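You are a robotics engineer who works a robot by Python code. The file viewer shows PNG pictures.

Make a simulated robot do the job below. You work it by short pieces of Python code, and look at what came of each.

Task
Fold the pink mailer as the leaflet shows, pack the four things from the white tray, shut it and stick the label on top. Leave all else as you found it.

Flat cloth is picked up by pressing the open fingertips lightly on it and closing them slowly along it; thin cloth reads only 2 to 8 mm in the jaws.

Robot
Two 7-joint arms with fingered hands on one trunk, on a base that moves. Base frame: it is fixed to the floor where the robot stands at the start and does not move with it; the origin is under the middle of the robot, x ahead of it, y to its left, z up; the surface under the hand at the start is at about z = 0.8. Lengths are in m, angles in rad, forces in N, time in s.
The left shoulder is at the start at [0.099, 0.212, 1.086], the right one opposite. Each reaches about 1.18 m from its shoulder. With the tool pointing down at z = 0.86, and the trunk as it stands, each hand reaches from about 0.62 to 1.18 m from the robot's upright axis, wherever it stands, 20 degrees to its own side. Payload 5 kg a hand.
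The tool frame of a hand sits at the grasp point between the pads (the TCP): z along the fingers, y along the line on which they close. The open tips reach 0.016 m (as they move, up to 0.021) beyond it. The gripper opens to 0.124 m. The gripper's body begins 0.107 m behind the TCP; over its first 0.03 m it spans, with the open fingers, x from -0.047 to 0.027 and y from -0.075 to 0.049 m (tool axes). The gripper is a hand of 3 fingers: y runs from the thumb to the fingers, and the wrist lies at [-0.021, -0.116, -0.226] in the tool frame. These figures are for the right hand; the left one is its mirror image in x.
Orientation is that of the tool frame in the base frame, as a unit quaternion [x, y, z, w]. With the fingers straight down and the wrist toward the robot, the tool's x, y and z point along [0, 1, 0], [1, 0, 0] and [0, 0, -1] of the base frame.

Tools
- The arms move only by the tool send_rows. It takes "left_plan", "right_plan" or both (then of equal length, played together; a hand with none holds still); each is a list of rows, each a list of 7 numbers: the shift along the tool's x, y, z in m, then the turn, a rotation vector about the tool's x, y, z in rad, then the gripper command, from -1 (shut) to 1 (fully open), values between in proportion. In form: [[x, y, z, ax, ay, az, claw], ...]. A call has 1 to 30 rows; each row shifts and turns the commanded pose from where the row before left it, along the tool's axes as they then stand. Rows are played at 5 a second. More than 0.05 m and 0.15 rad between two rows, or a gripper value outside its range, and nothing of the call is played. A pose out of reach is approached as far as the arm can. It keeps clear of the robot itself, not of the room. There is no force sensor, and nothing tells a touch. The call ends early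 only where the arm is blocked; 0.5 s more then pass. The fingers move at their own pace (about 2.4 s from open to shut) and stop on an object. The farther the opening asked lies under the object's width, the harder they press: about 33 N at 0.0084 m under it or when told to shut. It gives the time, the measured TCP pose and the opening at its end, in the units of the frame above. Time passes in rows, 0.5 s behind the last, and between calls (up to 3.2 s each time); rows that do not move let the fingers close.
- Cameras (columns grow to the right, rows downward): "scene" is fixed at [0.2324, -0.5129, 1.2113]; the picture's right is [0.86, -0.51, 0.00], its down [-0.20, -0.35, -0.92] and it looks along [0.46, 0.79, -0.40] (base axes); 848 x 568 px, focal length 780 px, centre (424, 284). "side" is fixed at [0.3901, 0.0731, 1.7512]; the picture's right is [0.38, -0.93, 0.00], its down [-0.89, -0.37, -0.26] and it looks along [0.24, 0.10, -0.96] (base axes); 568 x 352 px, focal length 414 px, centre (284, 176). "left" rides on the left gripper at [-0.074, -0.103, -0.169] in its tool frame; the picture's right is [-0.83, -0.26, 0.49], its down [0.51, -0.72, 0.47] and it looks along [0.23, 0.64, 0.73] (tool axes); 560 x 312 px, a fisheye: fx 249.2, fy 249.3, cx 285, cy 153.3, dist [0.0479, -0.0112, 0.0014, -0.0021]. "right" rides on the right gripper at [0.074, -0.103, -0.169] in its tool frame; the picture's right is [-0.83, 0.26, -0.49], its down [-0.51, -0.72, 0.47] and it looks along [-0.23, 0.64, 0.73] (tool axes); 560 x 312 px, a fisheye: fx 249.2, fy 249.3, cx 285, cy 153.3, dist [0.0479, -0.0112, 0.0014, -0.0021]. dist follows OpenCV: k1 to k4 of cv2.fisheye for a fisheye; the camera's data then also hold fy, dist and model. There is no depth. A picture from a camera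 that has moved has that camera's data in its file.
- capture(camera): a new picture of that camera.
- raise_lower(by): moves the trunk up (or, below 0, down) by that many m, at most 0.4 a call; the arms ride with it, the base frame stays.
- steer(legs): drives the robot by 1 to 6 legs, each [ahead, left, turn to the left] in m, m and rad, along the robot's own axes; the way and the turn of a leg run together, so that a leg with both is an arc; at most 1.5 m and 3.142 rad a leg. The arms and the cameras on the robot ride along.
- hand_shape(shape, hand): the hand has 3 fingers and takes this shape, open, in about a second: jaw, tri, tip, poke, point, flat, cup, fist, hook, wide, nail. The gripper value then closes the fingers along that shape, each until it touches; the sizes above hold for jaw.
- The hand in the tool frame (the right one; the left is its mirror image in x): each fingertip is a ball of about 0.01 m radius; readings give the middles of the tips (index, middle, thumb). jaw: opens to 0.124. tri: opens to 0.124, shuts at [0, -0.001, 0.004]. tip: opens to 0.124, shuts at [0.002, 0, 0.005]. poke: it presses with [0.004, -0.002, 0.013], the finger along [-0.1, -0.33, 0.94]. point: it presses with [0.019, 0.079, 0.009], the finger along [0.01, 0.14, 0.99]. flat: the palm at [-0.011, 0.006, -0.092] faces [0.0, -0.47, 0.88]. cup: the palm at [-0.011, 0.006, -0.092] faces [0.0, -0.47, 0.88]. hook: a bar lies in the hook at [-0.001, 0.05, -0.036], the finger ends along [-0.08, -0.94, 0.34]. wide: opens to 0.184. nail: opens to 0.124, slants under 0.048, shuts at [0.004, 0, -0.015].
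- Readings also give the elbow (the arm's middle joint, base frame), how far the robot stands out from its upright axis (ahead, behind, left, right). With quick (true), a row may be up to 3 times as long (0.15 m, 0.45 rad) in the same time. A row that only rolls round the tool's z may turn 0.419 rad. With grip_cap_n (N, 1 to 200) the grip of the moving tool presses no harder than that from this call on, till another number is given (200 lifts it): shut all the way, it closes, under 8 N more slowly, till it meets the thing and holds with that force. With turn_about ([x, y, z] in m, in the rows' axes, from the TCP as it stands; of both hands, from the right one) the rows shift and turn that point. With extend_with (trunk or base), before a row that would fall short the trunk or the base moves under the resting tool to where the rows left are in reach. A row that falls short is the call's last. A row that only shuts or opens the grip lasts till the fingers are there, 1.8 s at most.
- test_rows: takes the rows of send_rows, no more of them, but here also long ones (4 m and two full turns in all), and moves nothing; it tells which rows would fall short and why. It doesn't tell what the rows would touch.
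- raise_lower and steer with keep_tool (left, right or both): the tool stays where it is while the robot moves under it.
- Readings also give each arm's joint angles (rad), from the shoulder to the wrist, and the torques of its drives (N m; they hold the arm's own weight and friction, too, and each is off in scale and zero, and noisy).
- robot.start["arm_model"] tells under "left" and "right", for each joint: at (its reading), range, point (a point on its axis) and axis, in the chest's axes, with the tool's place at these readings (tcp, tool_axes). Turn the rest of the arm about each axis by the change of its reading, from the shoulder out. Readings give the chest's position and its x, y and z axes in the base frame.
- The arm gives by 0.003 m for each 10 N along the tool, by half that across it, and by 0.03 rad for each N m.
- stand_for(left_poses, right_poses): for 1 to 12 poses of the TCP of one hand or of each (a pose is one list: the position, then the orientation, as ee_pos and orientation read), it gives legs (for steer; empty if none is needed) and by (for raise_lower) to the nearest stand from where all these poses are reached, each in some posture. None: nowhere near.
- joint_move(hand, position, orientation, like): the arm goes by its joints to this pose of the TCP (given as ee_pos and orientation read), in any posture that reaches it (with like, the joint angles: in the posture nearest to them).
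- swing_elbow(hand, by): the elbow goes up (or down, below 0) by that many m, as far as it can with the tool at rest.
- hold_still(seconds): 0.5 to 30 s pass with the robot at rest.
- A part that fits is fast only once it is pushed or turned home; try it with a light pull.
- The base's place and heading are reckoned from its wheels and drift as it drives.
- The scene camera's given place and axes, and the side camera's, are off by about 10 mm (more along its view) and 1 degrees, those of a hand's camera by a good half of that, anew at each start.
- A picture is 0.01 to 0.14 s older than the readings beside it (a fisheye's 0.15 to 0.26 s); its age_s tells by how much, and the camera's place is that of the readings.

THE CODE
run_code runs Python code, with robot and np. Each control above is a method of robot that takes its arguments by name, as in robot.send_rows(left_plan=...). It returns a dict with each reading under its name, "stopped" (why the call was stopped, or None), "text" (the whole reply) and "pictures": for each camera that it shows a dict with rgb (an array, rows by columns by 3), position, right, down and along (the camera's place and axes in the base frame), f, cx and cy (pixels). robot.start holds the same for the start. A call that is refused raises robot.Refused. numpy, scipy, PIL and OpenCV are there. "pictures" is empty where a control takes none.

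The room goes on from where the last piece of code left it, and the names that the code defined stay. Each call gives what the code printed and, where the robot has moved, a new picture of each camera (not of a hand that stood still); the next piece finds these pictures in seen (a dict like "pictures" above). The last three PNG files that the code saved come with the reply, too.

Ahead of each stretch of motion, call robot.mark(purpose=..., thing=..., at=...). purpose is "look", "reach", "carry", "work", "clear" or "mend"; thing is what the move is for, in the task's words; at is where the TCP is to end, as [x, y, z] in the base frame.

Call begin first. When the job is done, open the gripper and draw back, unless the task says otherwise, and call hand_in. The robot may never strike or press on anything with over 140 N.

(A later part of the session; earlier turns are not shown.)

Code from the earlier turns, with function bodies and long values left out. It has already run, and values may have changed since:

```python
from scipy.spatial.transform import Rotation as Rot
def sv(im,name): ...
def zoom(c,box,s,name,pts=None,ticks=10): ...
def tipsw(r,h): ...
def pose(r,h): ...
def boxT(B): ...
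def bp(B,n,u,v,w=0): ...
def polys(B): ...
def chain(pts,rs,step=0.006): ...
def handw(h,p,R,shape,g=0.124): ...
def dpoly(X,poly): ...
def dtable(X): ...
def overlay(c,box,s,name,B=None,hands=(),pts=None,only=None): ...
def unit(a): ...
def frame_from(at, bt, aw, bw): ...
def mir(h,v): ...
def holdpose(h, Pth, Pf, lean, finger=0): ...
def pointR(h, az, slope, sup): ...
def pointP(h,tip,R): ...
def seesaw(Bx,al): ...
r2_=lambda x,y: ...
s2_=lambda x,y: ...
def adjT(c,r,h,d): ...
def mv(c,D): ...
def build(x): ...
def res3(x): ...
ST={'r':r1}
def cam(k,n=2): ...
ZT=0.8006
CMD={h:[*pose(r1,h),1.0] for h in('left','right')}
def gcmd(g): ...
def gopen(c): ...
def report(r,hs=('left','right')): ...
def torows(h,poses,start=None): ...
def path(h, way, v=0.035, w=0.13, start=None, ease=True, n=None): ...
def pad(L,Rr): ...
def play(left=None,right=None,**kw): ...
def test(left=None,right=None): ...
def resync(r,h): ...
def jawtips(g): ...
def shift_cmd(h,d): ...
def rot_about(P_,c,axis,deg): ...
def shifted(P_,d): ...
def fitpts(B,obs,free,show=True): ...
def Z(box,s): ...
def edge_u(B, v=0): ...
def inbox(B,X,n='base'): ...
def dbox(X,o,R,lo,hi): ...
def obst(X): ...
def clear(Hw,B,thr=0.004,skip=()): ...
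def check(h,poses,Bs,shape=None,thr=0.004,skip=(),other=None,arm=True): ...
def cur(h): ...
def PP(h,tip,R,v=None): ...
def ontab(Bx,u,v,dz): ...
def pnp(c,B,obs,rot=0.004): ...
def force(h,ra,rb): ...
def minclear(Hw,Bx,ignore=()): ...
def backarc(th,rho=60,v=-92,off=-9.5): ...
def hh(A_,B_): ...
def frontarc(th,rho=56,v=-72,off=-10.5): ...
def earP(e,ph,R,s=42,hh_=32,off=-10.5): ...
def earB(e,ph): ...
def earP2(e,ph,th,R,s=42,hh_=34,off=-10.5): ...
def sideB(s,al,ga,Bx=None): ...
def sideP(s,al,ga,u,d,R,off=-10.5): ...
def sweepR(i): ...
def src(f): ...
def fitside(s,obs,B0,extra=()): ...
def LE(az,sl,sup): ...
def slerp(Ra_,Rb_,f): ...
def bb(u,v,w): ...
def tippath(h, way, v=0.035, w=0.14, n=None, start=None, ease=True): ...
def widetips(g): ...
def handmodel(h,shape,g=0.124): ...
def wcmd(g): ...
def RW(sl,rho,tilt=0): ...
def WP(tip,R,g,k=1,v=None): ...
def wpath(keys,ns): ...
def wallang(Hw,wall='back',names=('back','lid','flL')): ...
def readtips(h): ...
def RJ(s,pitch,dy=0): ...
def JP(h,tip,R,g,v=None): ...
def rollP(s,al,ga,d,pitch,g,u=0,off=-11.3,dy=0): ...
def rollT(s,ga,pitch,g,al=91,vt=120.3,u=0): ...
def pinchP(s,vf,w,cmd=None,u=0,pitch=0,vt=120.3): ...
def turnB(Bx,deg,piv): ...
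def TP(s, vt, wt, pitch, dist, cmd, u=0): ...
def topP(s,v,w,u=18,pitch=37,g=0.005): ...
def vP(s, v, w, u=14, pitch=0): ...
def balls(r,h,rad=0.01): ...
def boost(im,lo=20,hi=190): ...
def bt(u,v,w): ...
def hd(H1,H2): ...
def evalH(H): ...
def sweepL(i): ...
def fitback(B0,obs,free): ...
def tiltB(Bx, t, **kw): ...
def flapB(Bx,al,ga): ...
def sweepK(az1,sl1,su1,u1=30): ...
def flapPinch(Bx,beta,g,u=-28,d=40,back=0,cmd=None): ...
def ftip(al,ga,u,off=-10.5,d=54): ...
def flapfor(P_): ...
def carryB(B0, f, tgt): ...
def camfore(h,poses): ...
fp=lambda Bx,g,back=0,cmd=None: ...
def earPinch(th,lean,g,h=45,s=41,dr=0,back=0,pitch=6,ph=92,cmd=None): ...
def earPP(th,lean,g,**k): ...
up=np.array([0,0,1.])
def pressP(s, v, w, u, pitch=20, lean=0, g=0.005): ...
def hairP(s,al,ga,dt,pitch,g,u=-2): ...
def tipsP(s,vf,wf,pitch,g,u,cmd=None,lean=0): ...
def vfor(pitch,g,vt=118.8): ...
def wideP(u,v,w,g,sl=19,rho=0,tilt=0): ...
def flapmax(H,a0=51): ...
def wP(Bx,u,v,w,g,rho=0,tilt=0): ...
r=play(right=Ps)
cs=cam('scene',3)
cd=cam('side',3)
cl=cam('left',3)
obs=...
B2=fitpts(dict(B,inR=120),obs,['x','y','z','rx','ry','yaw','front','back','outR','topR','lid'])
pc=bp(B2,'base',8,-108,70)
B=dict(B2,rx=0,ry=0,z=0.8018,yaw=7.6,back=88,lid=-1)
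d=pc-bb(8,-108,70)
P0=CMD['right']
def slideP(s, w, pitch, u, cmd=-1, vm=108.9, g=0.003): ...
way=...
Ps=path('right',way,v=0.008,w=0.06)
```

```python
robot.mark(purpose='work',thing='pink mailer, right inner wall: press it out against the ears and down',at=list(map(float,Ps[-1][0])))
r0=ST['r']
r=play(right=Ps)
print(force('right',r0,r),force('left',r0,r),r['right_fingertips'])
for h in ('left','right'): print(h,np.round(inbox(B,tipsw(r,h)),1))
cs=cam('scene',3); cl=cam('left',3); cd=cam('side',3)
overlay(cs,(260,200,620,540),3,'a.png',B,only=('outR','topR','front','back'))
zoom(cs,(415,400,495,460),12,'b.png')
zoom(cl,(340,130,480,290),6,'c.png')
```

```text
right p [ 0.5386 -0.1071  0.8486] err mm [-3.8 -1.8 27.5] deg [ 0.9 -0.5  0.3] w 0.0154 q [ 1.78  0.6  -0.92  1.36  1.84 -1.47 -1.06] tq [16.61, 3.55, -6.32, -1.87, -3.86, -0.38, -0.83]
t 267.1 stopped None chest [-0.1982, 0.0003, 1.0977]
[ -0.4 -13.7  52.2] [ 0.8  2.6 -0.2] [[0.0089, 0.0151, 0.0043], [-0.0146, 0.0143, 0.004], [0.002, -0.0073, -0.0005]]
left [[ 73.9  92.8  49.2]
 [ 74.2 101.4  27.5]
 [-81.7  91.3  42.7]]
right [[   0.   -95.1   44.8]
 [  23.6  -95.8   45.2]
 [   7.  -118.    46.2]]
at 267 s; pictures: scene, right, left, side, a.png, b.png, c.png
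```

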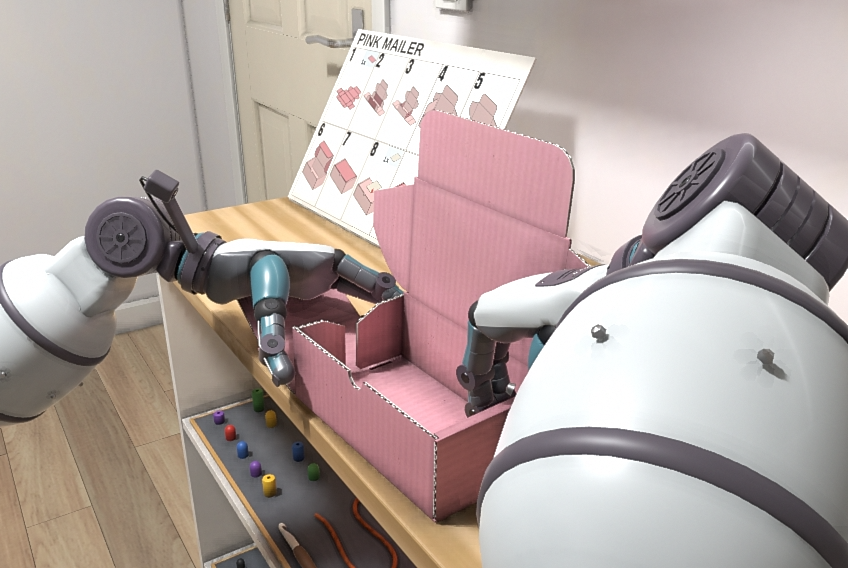

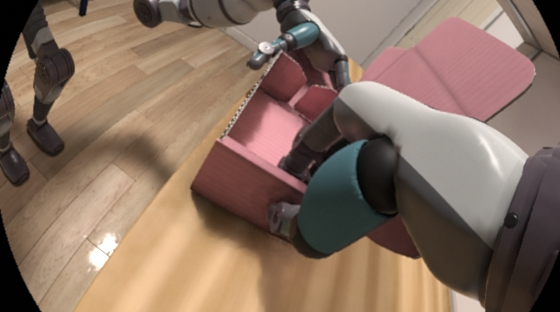

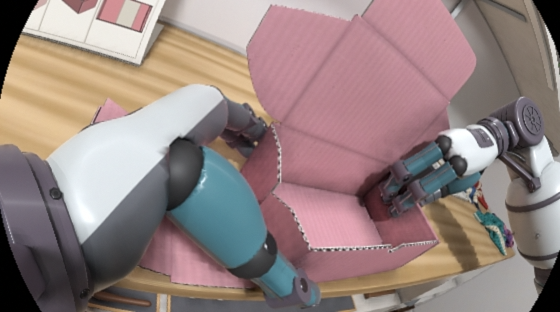

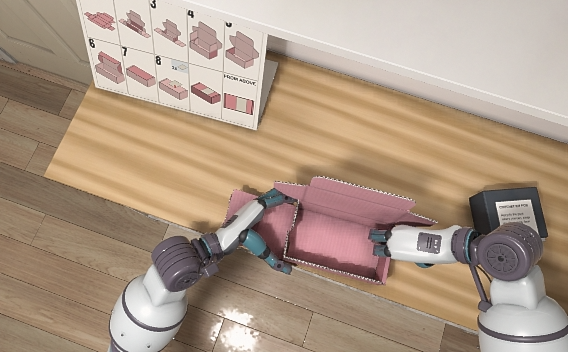

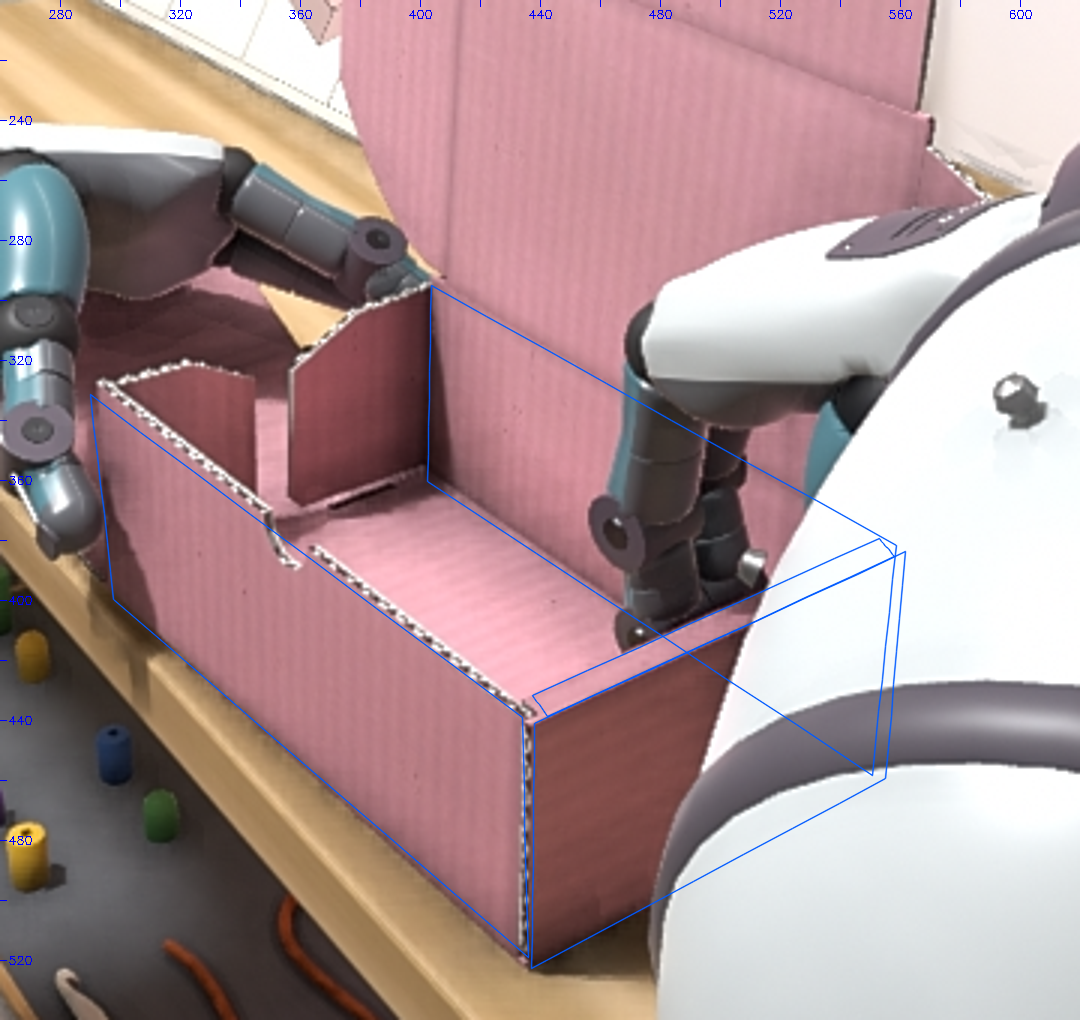

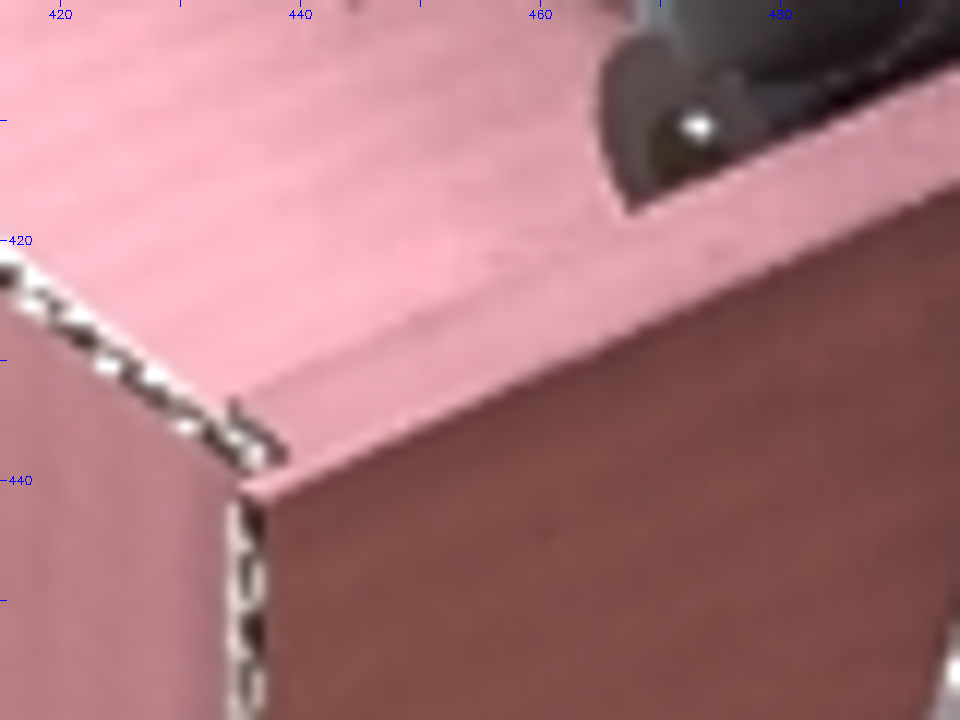

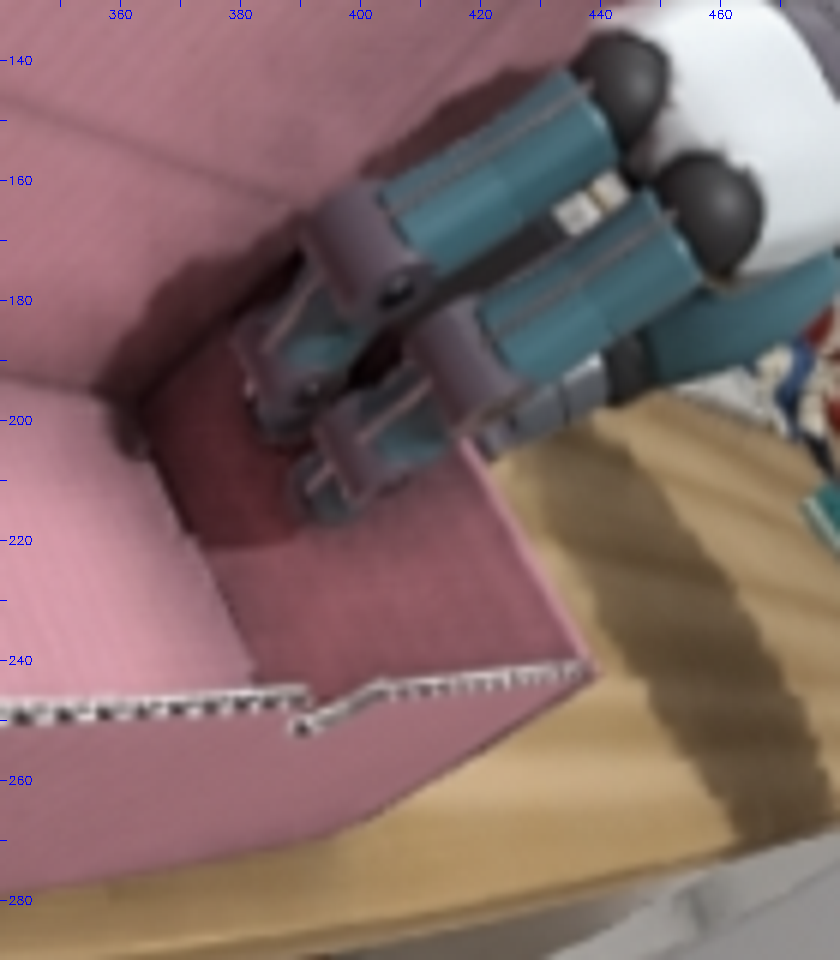

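```python
cl=cam('left',6)
obs=[(cs,'front',(-134.5,105),(293,327.7)),(cs,'back',(134.7,105),(403,294.5)),(cs,'lid',(253.5,-96.7),(570.5,239)),
(cs,'outR',(-63,-182),(436,440.7)),(cs,'outR',(-63,-108.5),(435,520.5)),(cs,'topR',(-59,-188.5),(434.7,433.8)),
(cs,'base',(60.5,104),(402.5,356)),(cl,'topR',(-59,-188.5),(437,240.5))]
B2=fitpts(dict(B,inR=90,topR=88),obs,['x','y','z','rx','yaw','front','back','topR'])
B2['outR']=90;B2['inR']=180-B2['topR']
im=overlay(cl,(340,170,450,270),9,None,B2,only=('inR','topR'))
im2=zoom(boost(cl['rgb']) if callable(boost) else cl,(340,170,450,270),9,None)
sv(im,'a.png'); sv(im2,'b.png')
```

```text
{'x': 0.5148, 'y': 0.0038, 'z': 0.8026, 'rx': 0.8, 'yaw': 7.3, 'front': 90.8, 'back': 87.2, 'topR': 91.1} res [0.4 2.5 0.9 0.  1.3 0.7 2.2 2.3]
at 267 s; pictures: a.png, b.png
```

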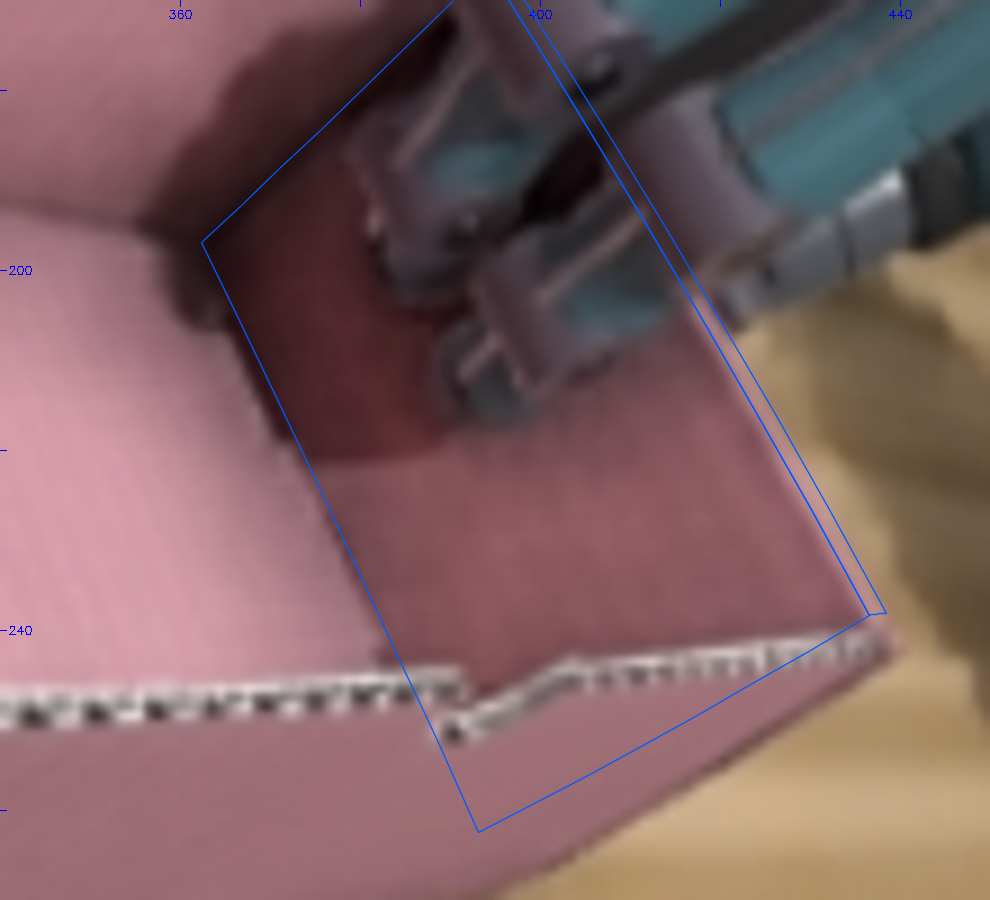

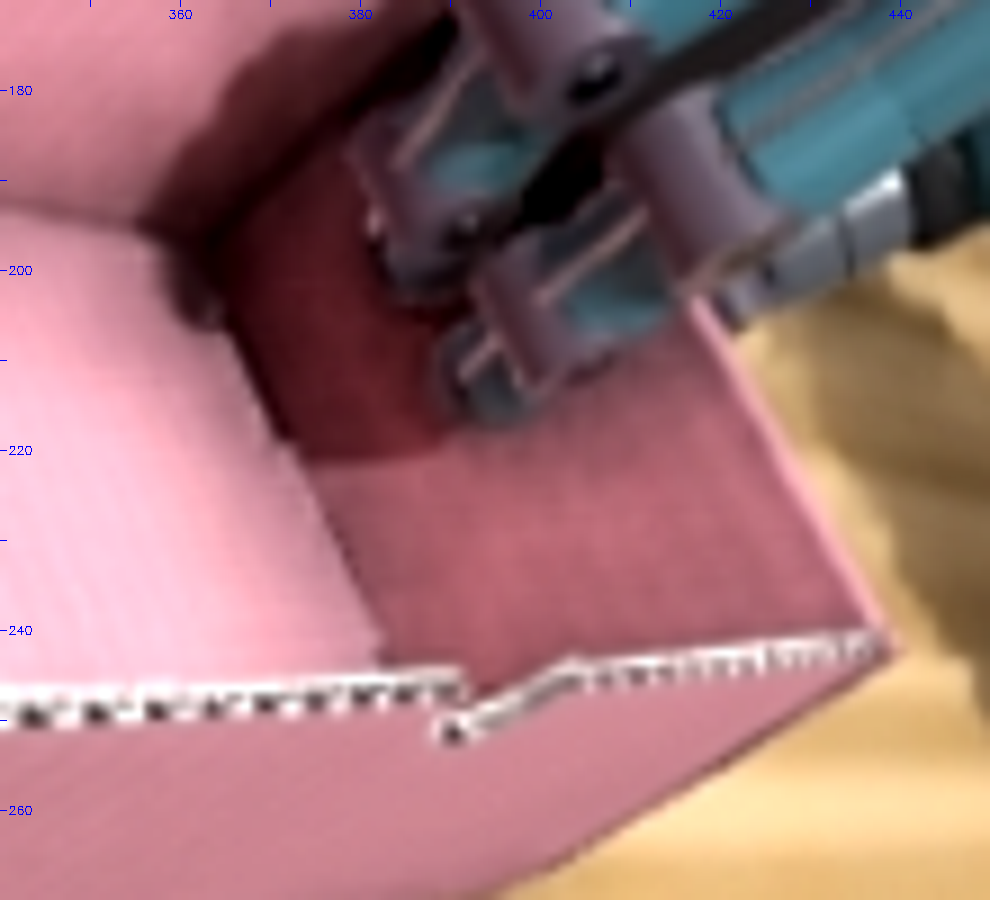

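```python
B=dict(B2,rx=0,z=0.8018,y=0.0033,outR=90,topR=90,inR=90)
print(np.round(inbox(B,tipsw(r,'right')),1))
pR,RR=pose(r,'right')
def thumbP(h,u,v,w,R,g):
    t=jawtips(g)[2]*([1,1,1] if h=='right' else [-1,1,1]); return (bb(u,v,w)-R@t,R,gcmd(g))
U=[(CMD['right'][0]+(pR-up*0.002-CMD['right'][0])*f,CMD['right'][1],-1.0) for f in (0.35,0.75,1.0)]
O=[thumbP('right',7,-121.5,41,RJ('R',7),0.016),thumbP('right',6,-123,39,RJ('R',5),0.03),thumbP('right',5,-124,36,RJ('R',3),0.044)]
Hd=[thumbP('right',4,-124,31,RJ('R',0),0.056),thumbP('right',4,-124,25,RJ('R',-3),0.068),thumbP('right',4,-124,19,RJ('R',-5),0.074),thumbP('right',4,-124,14,RJ('R',-5),0.074),thumbP('right',4,-124,11.5,RJ('R',-5),0.074)]
for P_ in U+O+Hd: print(np.round(inbox(B,P_[0]+jawtips(gopen(P_[2]))@P_[1].T),1).ravel())
check('right',O+Hd,B,thr=0.006,skip=('base',))
```

```text
[[   0.5  -97.    44.8]
 [  24.   -97.6   45.2]
 [   7.6 -119.8   46.2]]
[   4.1 -101.6   24.6   28.1 -100.5   24.9   12.2 -121.4   22.3]
[   2.5 -102.1   34.8   26.5 -101.    35.1   10.6 -122.    32.5]
[   1.5 -102.5   41.2   25.5 -101.4   41.5    9.6 -122.3   38.9]
[  -1.   -85.7   44.9   23.   -84.8   45.2    7.  -121.5   41. ]
[  -2.   -73.1   42.9   22.   -72.3   43.1    6.  -123.    39. ]
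[  -3.   -60.1   38.9   21.   -59.3   39.1    5.  -124.    36. ]
[  -4.   -48.    30.5   20.   -47.2   30.7    4.  -124.    31. ]
[  -4.   -36.1   19.9   20.   -35.4   20.     4.  -124.    25. ]
[  -4.   -30.4   10.3   20.   -29.7   10.3    4.  -124.    19. ]
[  -4.   -30.4    5.3   20.   -29.7    5.3    4.  -124.    14. ]
[  -4.   -30.4    2.8   20.   -29.7    2.8    4.  -124.    11.5]
right 8 {'index/inR': (4.8, 0), 'middle/inR': (5.7, 0), 'thumb/ebR': (-6.9, 7), 'thumb/outR': (-13.9, 7), 'thumb/topR': (-13.8, 7), 'thumb/efR': (-4.0, 7), 'thumb/inR': (-7.6, 7), 'index/table': (-6.5, 7), 'middle/table': (-6.5, 7), 'thumb/table': (2.2, 7)}
   q range [ 1.8   0.55 -1.1   1.37  1.68 -1.47 -1.02] [ 1.86  0.59 -0.94  1.42  1.82 -1.46 -0.91]
at 267 s; pictures: none, as the robot has not moved
```

```python
for pt in (-2,-4):
  for vf in (30,45,60,70):
    for g in (0.06,0.075,0.09,0.11,0.124):
        P_=JP('right',bb(8,-vf,8),RJ('R',pt),g)
        cl_=clear(handw('right',P_[0],P_[1],'jaw',g),B,0.02,skip=('base',))
        cl_={k:v for k,v in cl_.items() if 'table' not in k}
        print(pt,vf,g,min(cl_.items(),key=lambda a:a[1]) if cl_ else None)
```

```text
-2 30 0.06 ('thumb/topR', -16.0)
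-2 30 0.075 ('thumb/outR', -9.7)
-2 30 0.09 ('thumb/outR', -0.8)
-2 30 0.11 ('thumb/outR', 10.9)
-2 30 0.124 ('thumb/outR', 18.5)
-2 45 0.06 ('thumb/outR', -4.1)
-2 45 0.075 ('thumb/outR', 4.5)
-2 45 0.09 ('thumb/outR', 13.5)
-2 45 0.11 None
-2 45 0.124 None
-2 60 0.06 ('thumb/outR', 10.1)
-2 60 0.075 ('thumb/outR', 19.0)
-2 60 0.09 None
-2 60 0.11 None
-2 60 0.124 ('index/topR', 16.0)
-2 70 0.06 ('thumb/outR', 19.9)
-2 70 0.075 None
-2 70 0.09 ('index/topR', 19.6)
-2 70 0.11 ('index/topR', 11.9)
-2 70 0.124 ('index/topR', 6.4)
-4 30 0.06 ('thumb/inR', -13.6)
-4 30 0.075 ('thumb/outR', -10.9)
-4 30 0.09 ('thumb/outR', -2.1)
-4 30 0.11 ('thumb/outR', 9.6)
-4 30 0.124 ('thumb/outR', 17.6)
-4 45 0.06 ('thumb/outR', -6.1)
-4 45 0.075 ('thumb/outR', 3.2)
-4 45 0.09 ('thumb/outR', 11.9)
-4 45 0.11 None
-4 45 0.124 None
-4 60 0.06 ('thumb/outR', 8.3)
-4 60 0.075 ('thumb/outR', 17.3)
-4 60 0.09 None
-4 60 0.11 None
-4 60 0.124 ('index/topR', 18.6)
-4 70 0.06 ('thumb/outR', 17.9)
-4 70 0.075 None
-4 70 0.09 None
-4 70 0.11 ('index/topR', 14.4)
-4 70 0.124 ('index/topR', 9.0)
at 267 s; pictures: none, as the robot has not moved
```

```python
def fP(vf,w,pt,g,u=8): return JP('right',bb(u,-vf,w),RJ('R',pt),g)
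O=[fP(89,43,7,0.014,11),fP(78,41,5,0.032,10),fP(66,37,2,0.052,9)]
Hd=[fP(56,30,-1,0.07),fP(47,21,-4,0.085),fP(42,13,-5,0.092),fP(42,6,-5,0.092),fP(42,2,-5,0.092)]
check('right',O+Hd,B,thr=0.006,skip=('base',))
robot.mark(purpose='work',thing='pink mailer, right inner wall: open the pinch to test the latch',at=list(map(float,O[-1][0])))
r0=ST['r']
r=play(right=U+O)
print(force('right',r0,r),r['right_fingertips'])
for h in ('left','right'): print(h,np.round(inbox(B,tipsw(r,h)),1))
cs=cam('scene',3); cl=cam('left',3); cd=cam('side',3)
overlay(cs,(260,200,620,540),3,'a.png',B,only=('outR','topR','front','back'))
zoom(cd,(240,160,440,300),5,'b.png')
overlay(cl,(340,130,480,290),6,'c.png',B,only=('inR',))
```

```text
right 8 {'index/inR': (1.0, 0), 'middle/ebR': (5.7, 0), 'middle/inR': (2.0, 0), 'thumb/ebR': (5.8, 0), 'thumb/outR': (3.3, 0), 'index/table': (-7.2, 7), 'middle/table': (-7.4, 7), 'thumb/table': (3.2, 7)}
   q range [ 1.79  0.57 -1.09  1.37  1.69 -1.49 -1.02] [ 1.86  0.6  -0.94  1.41  1.82 -1.47 -0.94]
right p [ 0.5337 -0.0976  0.841 ] err mm [ 0.9 -0.3 -1.4] deg [ 0.1 -0.   0. ] w 0.0523 q [ 1.82  0.6  -0.98  1.41  1.76 -1.48 -0.97] tq [63.31, 4.19, 18.12, 8.3, 0.76, 0.54, 0.0]
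t 269.5 stopped None chest [-0.1933, -0.0011, 1.0987]
[ -0.   14.9 -52.8] [[0.009, 0.0355, 0.0049], [-0.0157, 0.0368, 0.0053], [-0.0008, -0.0372, 0.0023]]
left [[ 74.7  89.3  45. ]
 [ 75.8  98.8  24.2]
 [-81.3  88.5  39.9]]
right [[  -3.1  -66.8   35.6]
 [  21.6  -65.5   35.2]
 [   6.7 -139.6   35.6]]
at 270 s; pictures: scene, right, side, a.png, b.png, c.png
```

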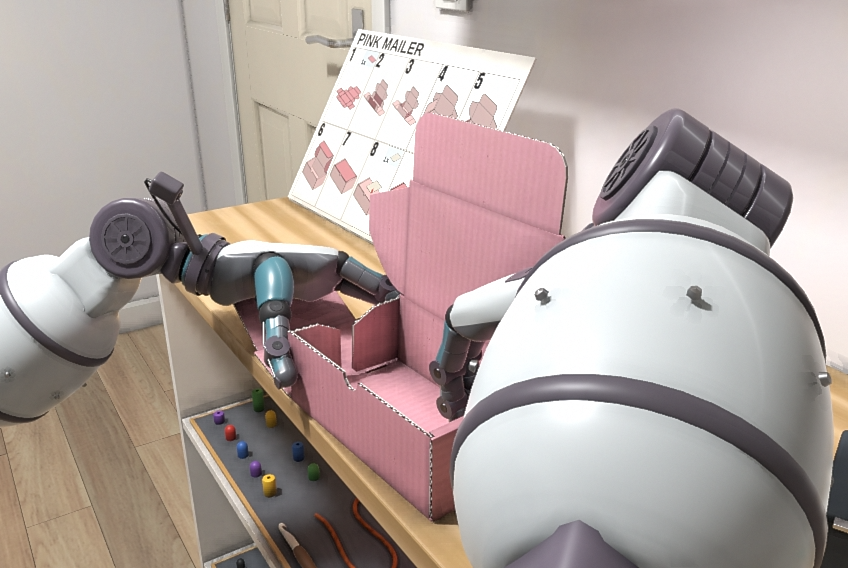

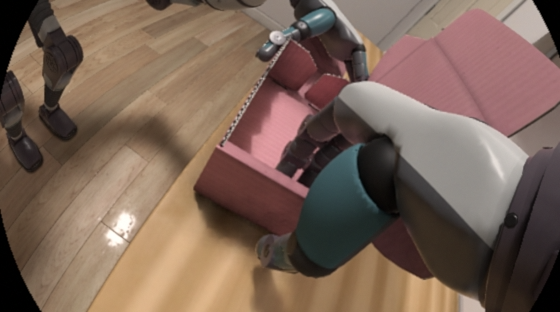

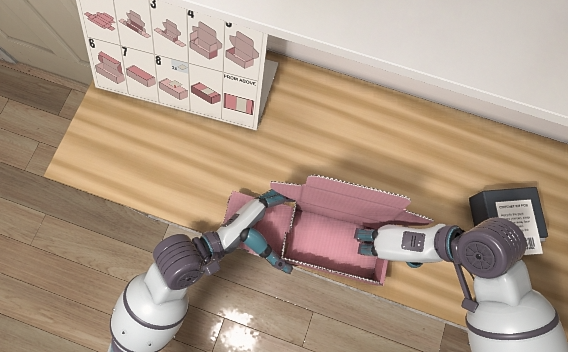

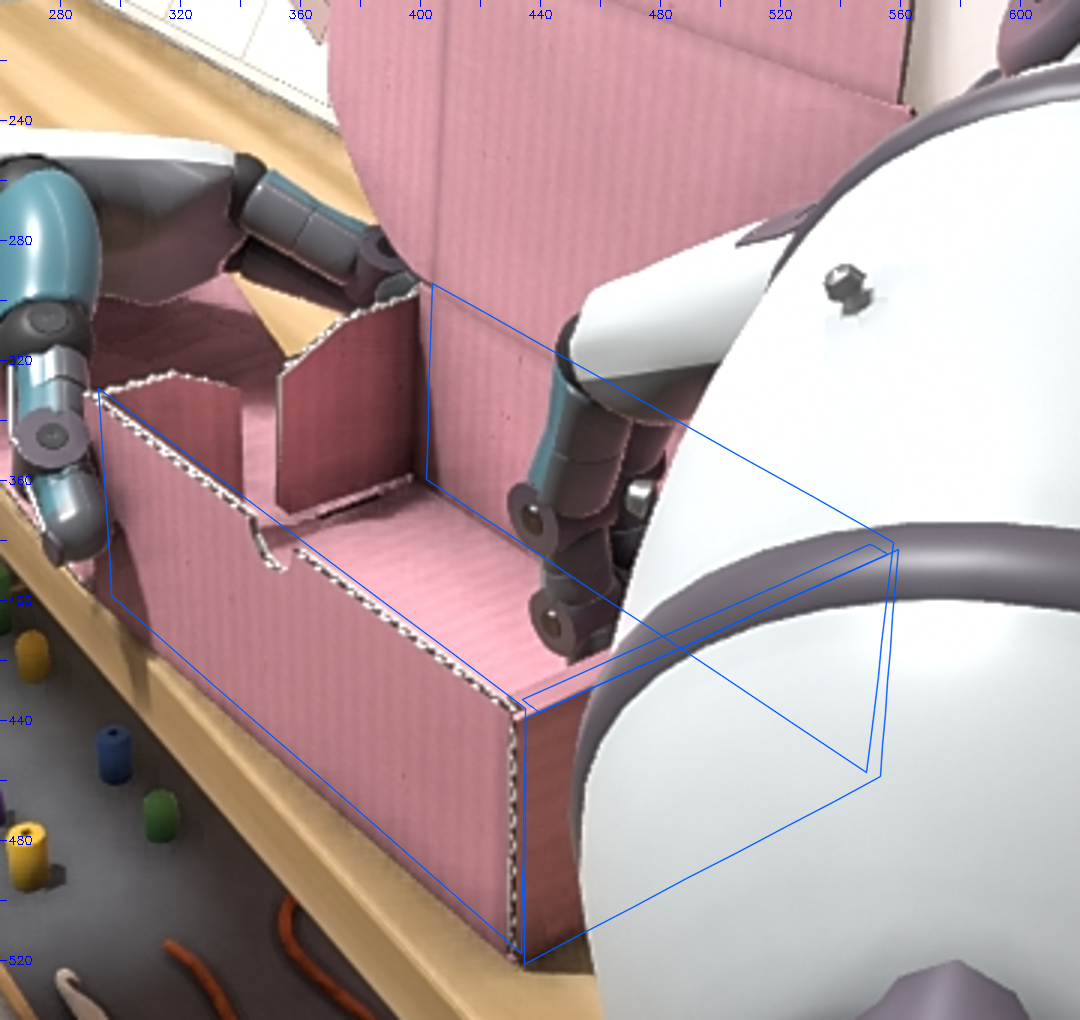

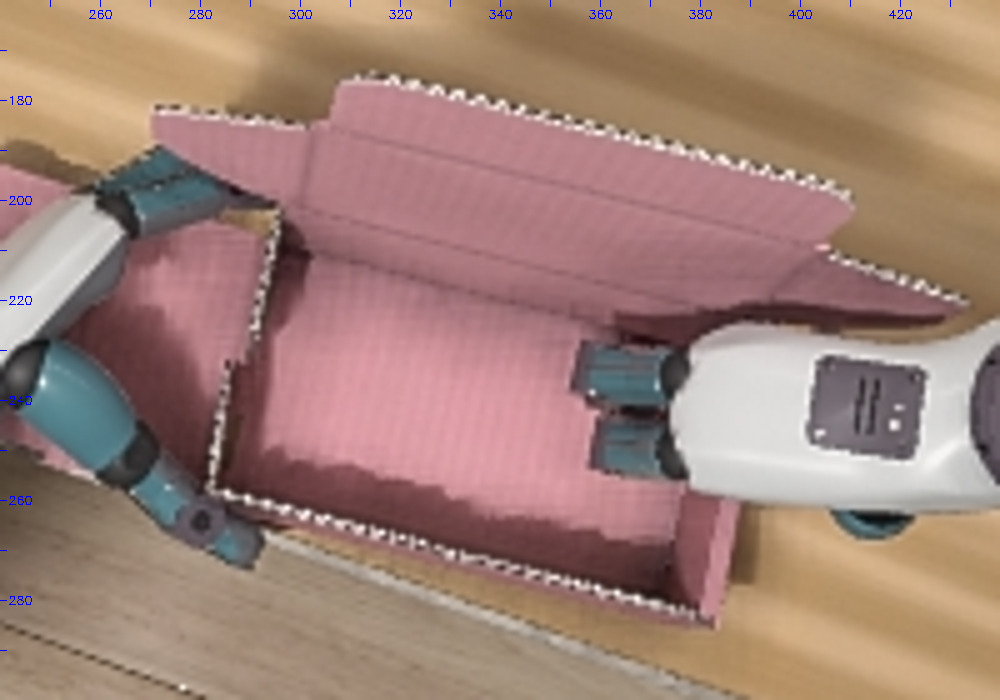

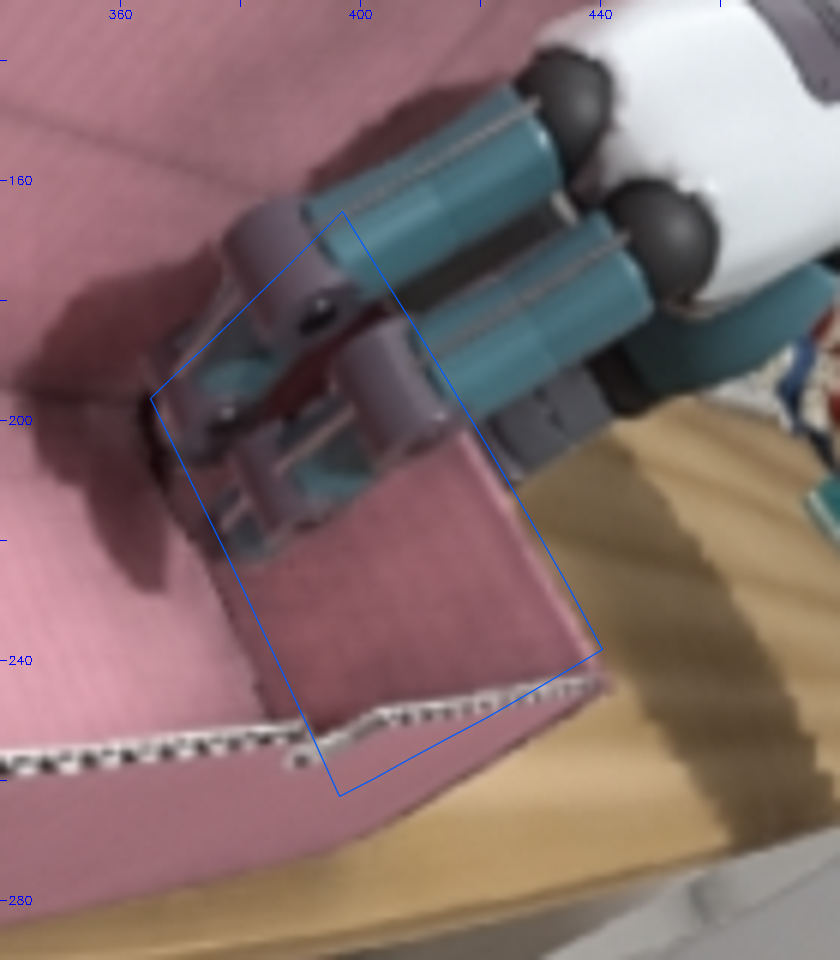

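```python
obs=[(cs,'front',(-134.5,105),(289,331.5)),(cs,'back',(134.7,105),(399.3,296)),(cs,'lid',(253.5,-96.7),(564.5,236.5)),
(cs,'outR',(-63,-182),(431,438.5)),(cs,'outR',(-63,-108.5),(431,519)),(cs,'base',(60.5,104),(398,360)),
(cd,'front',(-134.5,105),(282.3,258)),(cd,'back',(134.7,105),(295.5,202)),(cd,'outR',(-63,-182),(383,285)),(cd,'lid',(253.5,-96.7),(404.5,209.5))]
B=fitpts(B,obs,['x','y','yaw','front','back'])
B.update(outL=50,topL=7,inL=7)
Hd=[fP(56,30,-1,0.07),fP(47,21,-4,0.085),fP(42,13,-5,0.092),fP(42,6,-5,0.092),fP(42,2,-5,0.092)]
HR=handw('right',*fP(42,10,-5,0.092)[:2],'jaw',0.092)
RLL=[(50,14,64,52),(58,15,62,52),(67,16,60,51),(76,18,57,49),(85,20,54,47),(91,26,52,45),(91,38,50,42),(91,50,47,39),(91,62,44,37),(91,72,40,35),(91,80,37,34)]
Q1=[rollP('L',al,ga,d,p_,0.042) for al,ga,d,p_ in RLL]
Q3=[rollT('L',ga,p_,0.042) for ga,p_ in((88,30),(97,25),(106,19),(115,12),(124,6),(132,0))]
for q in Q1+Q3:
    P_=q[0]; print(np.round(inbox(B,P_[0]+(jawtips(0.042)*[-1,1,1])@P_[1].T)).ravel(),clear(handw('left',P_[0],P_[1],'jaw',0.042),q[1],0.004), q[2] if len(q)>2 else '')
check('left',[q[0] for q in Q1+Q3],[q[1] for q in Q1+Q3],shape='jaw',other=HR,thr=0.008,skip=('inL',))
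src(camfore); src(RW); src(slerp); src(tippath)
```

```text
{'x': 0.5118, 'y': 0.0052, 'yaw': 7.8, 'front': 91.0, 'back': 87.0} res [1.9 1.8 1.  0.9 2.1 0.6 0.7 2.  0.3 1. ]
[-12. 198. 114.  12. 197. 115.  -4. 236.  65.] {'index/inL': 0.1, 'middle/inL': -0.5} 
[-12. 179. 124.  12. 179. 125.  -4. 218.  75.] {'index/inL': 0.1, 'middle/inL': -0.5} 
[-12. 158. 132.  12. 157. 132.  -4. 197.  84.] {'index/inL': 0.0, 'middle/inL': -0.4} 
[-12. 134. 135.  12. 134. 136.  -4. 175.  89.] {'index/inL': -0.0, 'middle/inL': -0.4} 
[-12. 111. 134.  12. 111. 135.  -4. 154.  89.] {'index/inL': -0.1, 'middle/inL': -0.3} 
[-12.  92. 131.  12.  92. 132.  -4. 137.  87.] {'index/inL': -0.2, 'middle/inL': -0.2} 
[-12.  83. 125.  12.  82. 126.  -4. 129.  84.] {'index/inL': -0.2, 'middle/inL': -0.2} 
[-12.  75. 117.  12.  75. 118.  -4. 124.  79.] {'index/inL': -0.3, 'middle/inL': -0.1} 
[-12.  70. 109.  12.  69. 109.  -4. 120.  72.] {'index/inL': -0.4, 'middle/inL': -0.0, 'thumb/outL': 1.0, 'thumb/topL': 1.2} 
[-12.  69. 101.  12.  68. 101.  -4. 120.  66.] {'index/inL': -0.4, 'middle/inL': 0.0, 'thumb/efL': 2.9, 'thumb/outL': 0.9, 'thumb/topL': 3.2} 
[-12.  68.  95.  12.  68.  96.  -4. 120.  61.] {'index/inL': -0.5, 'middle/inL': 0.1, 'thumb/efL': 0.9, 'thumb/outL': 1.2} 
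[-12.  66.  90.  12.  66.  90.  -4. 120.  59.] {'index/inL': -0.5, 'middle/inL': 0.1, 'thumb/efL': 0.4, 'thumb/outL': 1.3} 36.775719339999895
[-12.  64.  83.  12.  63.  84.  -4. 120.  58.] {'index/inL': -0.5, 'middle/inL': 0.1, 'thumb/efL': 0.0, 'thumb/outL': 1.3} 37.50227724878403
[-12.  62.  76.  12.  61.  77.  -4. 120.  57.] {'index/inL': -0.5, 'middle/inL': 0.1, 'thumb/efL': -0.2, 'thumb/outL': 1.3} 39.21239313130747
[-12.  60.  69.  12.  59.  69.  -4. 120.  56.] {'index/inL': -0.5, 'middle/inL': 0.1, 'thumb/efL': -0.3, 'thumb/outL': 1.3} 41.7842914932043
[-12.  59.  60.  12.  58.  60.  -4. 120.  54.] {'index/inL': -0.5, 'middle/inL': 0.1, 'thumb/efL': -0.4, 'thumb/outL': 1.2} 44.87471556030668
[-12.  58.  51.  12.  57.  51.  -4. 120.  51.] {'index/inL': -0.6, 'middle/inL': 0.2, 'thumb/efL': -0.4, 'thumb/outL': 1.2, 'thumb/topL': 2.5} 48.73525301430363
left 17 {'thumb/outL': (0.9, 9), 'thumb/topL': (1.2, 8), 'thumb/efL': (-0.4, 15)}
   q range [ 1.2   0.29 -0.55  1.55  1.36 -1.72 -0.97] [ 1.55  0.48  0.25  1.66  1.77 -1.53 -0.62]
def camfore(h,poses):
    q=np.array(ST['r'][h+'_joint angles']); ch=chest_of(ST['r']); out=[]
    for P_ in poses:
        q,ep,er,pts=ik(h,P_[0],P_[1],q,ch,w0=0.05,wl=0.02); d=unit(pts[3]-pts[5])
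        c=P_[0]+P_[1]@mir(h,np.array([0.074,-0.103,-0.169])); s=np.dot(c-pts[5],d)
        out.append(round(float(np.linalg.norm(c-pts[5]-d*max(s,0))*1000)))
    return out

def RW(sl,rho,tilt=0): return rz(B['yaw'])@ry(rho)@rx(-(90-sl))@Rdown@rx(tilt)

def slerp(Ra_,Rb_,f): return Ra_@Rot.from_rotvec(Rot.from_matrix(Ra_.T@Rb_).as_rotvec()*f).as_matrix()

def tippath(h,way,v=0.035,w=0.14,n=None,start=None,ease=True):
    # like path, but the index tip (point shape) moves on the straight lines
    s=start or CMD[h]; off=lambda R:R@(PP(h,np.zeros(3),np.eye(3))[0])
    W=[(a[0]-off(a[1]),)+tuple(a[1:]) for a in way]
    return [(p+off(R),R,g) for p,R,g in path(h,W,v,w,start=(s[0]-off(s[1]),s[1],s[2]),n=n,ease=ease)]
at 270 s; pictures: none, as the robot has not moved
```

```python
G=0.036
RLL=[(50,14,64,52),(58,15,62,52),(67,16,59,51),(76,18,55,49),(85,20,50,47),(91,26,46,45),(91,38,43,42),(91,50,40,39),(91,62,37,37),(91,75,33,34)]
Q1=[rollP('L',al,ga,d,p_,G) for al,ga,d,p_ in RLL]
Q3=[rollT('L',ga,p_,G) for ga,p_ in((88,31),(98,26),(108,21),(118,16),(128,11),(137,7))]
print([round(q[2]) for q in Q3])
R0=CMD['left'][1]; R1=Q1[0][0][1]; print(inbox(B,CMD['left'][0]),np.degrees(Rot.from_matrix(R0.T@R1).as_rotvec()))
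vv=unit(bb(0,100,0)-bb(0,0,0)); uu=unit(bb(100,0,0)-bb(0,0,0))
toW=lambda Ps:[(p,R,wcmd(gopen(c)) if c>-1 else -1.0) for p,R,c in Ps]
way=[(bb(3,125,60),R0,wcmd(0.146)),(bb(2,180,98),slerp(R0,R1,0.03),wcmd(0.146)),(bb(0,228,116),slerp(R0,R1,0.22),wcmd(0.125)),(bb(0,248,108),slerp(R0,R1,0.55),wcmd(0.085)),(Q1[0][0][0]+vv*0.02,slerp(R0,R1,0.88),wcmd(0.048)),(Q1[0][0][0],R1,wcmd(G))]
La=path('left',way,v=0.03,w=0.14)
print(len(La))
for P_ in La:
    g=(P_[2]+1)/2*0.184
    H=handw('left',P_[0],P_[1],'jaw',min(g,0.124))
    print(np.round(inbox(B,P_[0])),round(g,3),{k:v for k,v in clear(H,B,0.008).items()})
print(camfore('left',La+[q[0] for q in Q1+Q3]))
check('left',La,None,shape='wide')
check('left',[q[0] for q in Q1+Q3],[q[1] for q in Q1+Q3],shape='jaw',other=HR,thr=0.008,skip=('inL',))
```

```text
[31, 31, 33, 34, 38, 43]
[ 0.8001 87.015  39.2611] [10.1399  7.9643 90.6654]
16
[  2. 101.  47.] 0.14 {'index/back': -2.2, 'index/ebL': -1.7, 'index/inL': -12.1, 'index/flL': 1.8, 'middle/back': -0.8, 'middle/ebL': -0.8, 'middle/outL': -12.6, 'middle/topL': -9.9, 'middle/inL': -8.7, 'thumb/front': -6.6, 'thumb/efL': -6.6, 'thumb/outL': 1.2, 'thumb/topL': -2.5, 'thumb/inL': -16.7, 'palm/inL': -10.4}
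[  3. 127.  61.] 0.146 {'index/back': 7.6, 'index/ebL': 7.6, 'index/inL': -9.6, 'index/flL': 4.3, 'middle/outL': -2.8, 'middle/topL': -0.6, 'middle/inL': -0.6, 'thumb/outL': 4.7, 'thumb/topL': 0.9, 'thumb/inL': -14.3, 'palm/inL': 6.5}
[  3. 151.  78.] 0.146 {'index/inL': -2.2, 'index/flL': 2.2, 'middle/outL': 2.0, 'middle/topL': 4.7, 'middle/inL': 4.8, 'thumb/topL': 7.5, 'thumb/inL': -12.9}
[  2. 175.  95.] 0.146 {'index/inL': 4.5, 'middle/inL': 7.7, 'thumb/inL': -2.4}
[  1. 198. 105.] 0.138 {'index/inL': 3.6}
[  0. 219. 113.] 0.129 {}
[ -0. 231. 115.] 0.119 {}
[ -0. 236. 113.] 0.108 {}
[ -0. 242. 111.] 0.098 {}
[ -0. 247. 108.] 0.087 {}
[ -1. 246. 105.] 0.078 {}
[ -2. 244. 102.] 0.068 {}
[ -3. 241.  99.] 0.058 {}
[ -4. 239.  96.] 0.049 {}
[ -4. 225.  95.] 0.04 {'index/inL': 3.9, 'middle/inL': 4.5}
[ -4. 219.  95.] 0.036 {'index/inL': 0.1, 'middle/inL': -0.5}
[112, 112, 112, 112, 112, 112, 112, 112, 110, 106, 99, 91, 81, 70, 60, 56, 57, 60, 64, 67, 70, 71, 72, 73, 74, 74, 74, 75, 75, 76, 76, 76]
left 16 {}
   q range [ 0.96  0.38 -0.08  1.55  0.93 -1.56 -1.  ] [ 1.18  0.52  0.18  2.01  1.91 -1.12  0.93]
left 16 {'thumb/outL': (1.1, 15), 'thumb/topL': (2.6, 8), 'thumb/efL': (-0.5, 15)}
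   q range [ 1.21  0.29 -0.46  1.55  1.41 -1.71 -0.96] [ 1.48  0.48  0.25  1.66  1.77 -1.54 -0.67]
at 270 s; pictures: none, as the robot has not moved
```

```python
for dy in (0,10,20,30,40):
    Q=[rollP('L',al,ga,d,p_,G,dy=dy,off=-11.3-12*np.sin(np.radians(dy))*0.9) for al,ga,d,p_ in RLL[:6]]
    print(dy,camfore('left',La[:12]+[q[0] for q in Q])[12:],[clear(handw('left',q[0][0],q[0][1],'jaw',G),q[1],0.003) for q in Q[::5]])
```

```text
0 [55, 59, 62, 65, 68, 70] [{'index/inL': 0.1, 'middle/inL': -0.5}, {'index/inL': -0.2, 'middle/inL': -0.2}]
10 [71, 74, 77, 80, 82, 84] [{'index/inL': 0.1}, {'index/inL': -0.1}]
20 [85, 87, 90, 92, 94, 95] [{'index/inL': 0.0}, {'index/inL': -0.1}]
30 [96, 98, 99, 101, 102, 103] [{'index/inL': -0.2}, {'index/inL': -0.1}]
40 [103, 104, 105, 106, 106, 107] [{'index/inL': -0.6}, {'index/inL': -0.1}]
at 270 s; pictures: none, as the robot has not moved
```

```python
DY=[18,18,16,14,12,10,8,6,4,2]
Q1=[rollP('L',al,ga,d,p_,G,dy=dy,off=-11.3-12*np.sin(np.radians(dy))*0.9) for (al,ga,d,p_),dy in zip(RLL,DY)]
R1=Q1[0][0][1]
way=[(bb(3,125,60),R0,wcmd(0.146)),(bb(2,180,98),slerp(R0,R1,0.03),wcmd(0.146)),(bb(0,228,116),slerp(R0,R1,0.22),wcmd(0.125)),(bb(-3,250,108),slerp(R0,R1,0.55),wcmd(0.085)),(Q1[0][0][0]+vv*0.026,slerp(R0,R1,0.88),wcmd(0.048)),(Q1[0][0][0]+vv*0.012,R1,wcmd(G))]
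La=path('left',way,v=0.03,w=0.14)
print(camfore('left',La+[q[0] for q in Q1+Q3]))
for P_ in La[4:]:
    g=(P_[2]+1)/2*0.184; print(clear(handw('left',P_[0],P_[1],'jaw',min(g,0.124)),B,0.006),end=' ')
robot.mark(purpose='work',thing='pink mailer: hold its floor down',at=list(map(float,Hd[-1][0])))
r0=ST['r']; r=play(right=Hd); print(force('right',r0,r),np.round(inbox(B,tipsw(r,'right')),1))
robot.mark(purpose='reach',thing='pink mailer, left side wall',at=list(map(float,La[-1][0])))
r=play(left=La); print(r['left_fingertips'],np.round(inbox(B,tipsw(r,'left')),1))
cs=cam('scene',3); cd=cam('side',3)
overlay(cs,(180,180,520,520),3,'a.png',B,only=('outL','topL','inL','front','back'))
overlay(cd,(200,160,440,300),4.5,'b.png',B,only=('outL','topL','inL','front','back'))
```

```text
[112, 112, 112, 112, 112, 112, 112, 112, 111, 109, 105, 100, 93, 86, 83, 85, 87, 87, 87, 87, 86, 84, 82, 79, 77, 74, 74, 75, 75, 75, 76]
{'index/inL': 3.8} {} {} {} {} {} {} {} {} {} {} right p [ 0.5298 -0.0913  0.8219] err mm [ 0.8 -0.7  8.5] deg [1.4 0.1 0.1] w 0.0911 q [ 1.83  0.57 -1.03  1.42  1.68 -1.5  -0.95] tq [48.56, 1.66, 9.89, 6.63, -0.15, 0.06, 0.02]
t 271.2 stopped None chest [-0.1942, -0.0014, 1.0988]
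[ 2.1 -6.3 17.1] [[  -3.1  -40.2   11.2]
 [  20.2  -45.    12.7]
 [   5.  -155.3   20.5]]
left p [0.4685 0.2333 0.8922] err mm [-1.6  0.4 -3.5] deg [ 0.1 -0.2  0. ] w 0.0347 q [ 1.    0.48  0.15  1.79  1.78 -1.25 -0.9 ] tq [26.51, 17.73, 10.16, 11.76, 1.07, 1.47, 0.02]
t 275.5 stopped None chest [-0.194, 0.001, 1.0989]
[[-0.0092, 0.0277, 0.0054], [0.0161, 0.0281, 0.0042], [-0.0001, -0.0281, 0.0043]] [[-14.1 208.8 108.9]
 [  9.7 217.3 110. ]
 [-16.2 245.1  65.6]]
at 276 s; pictures: scene, right, left, side, a.png, b.png
```

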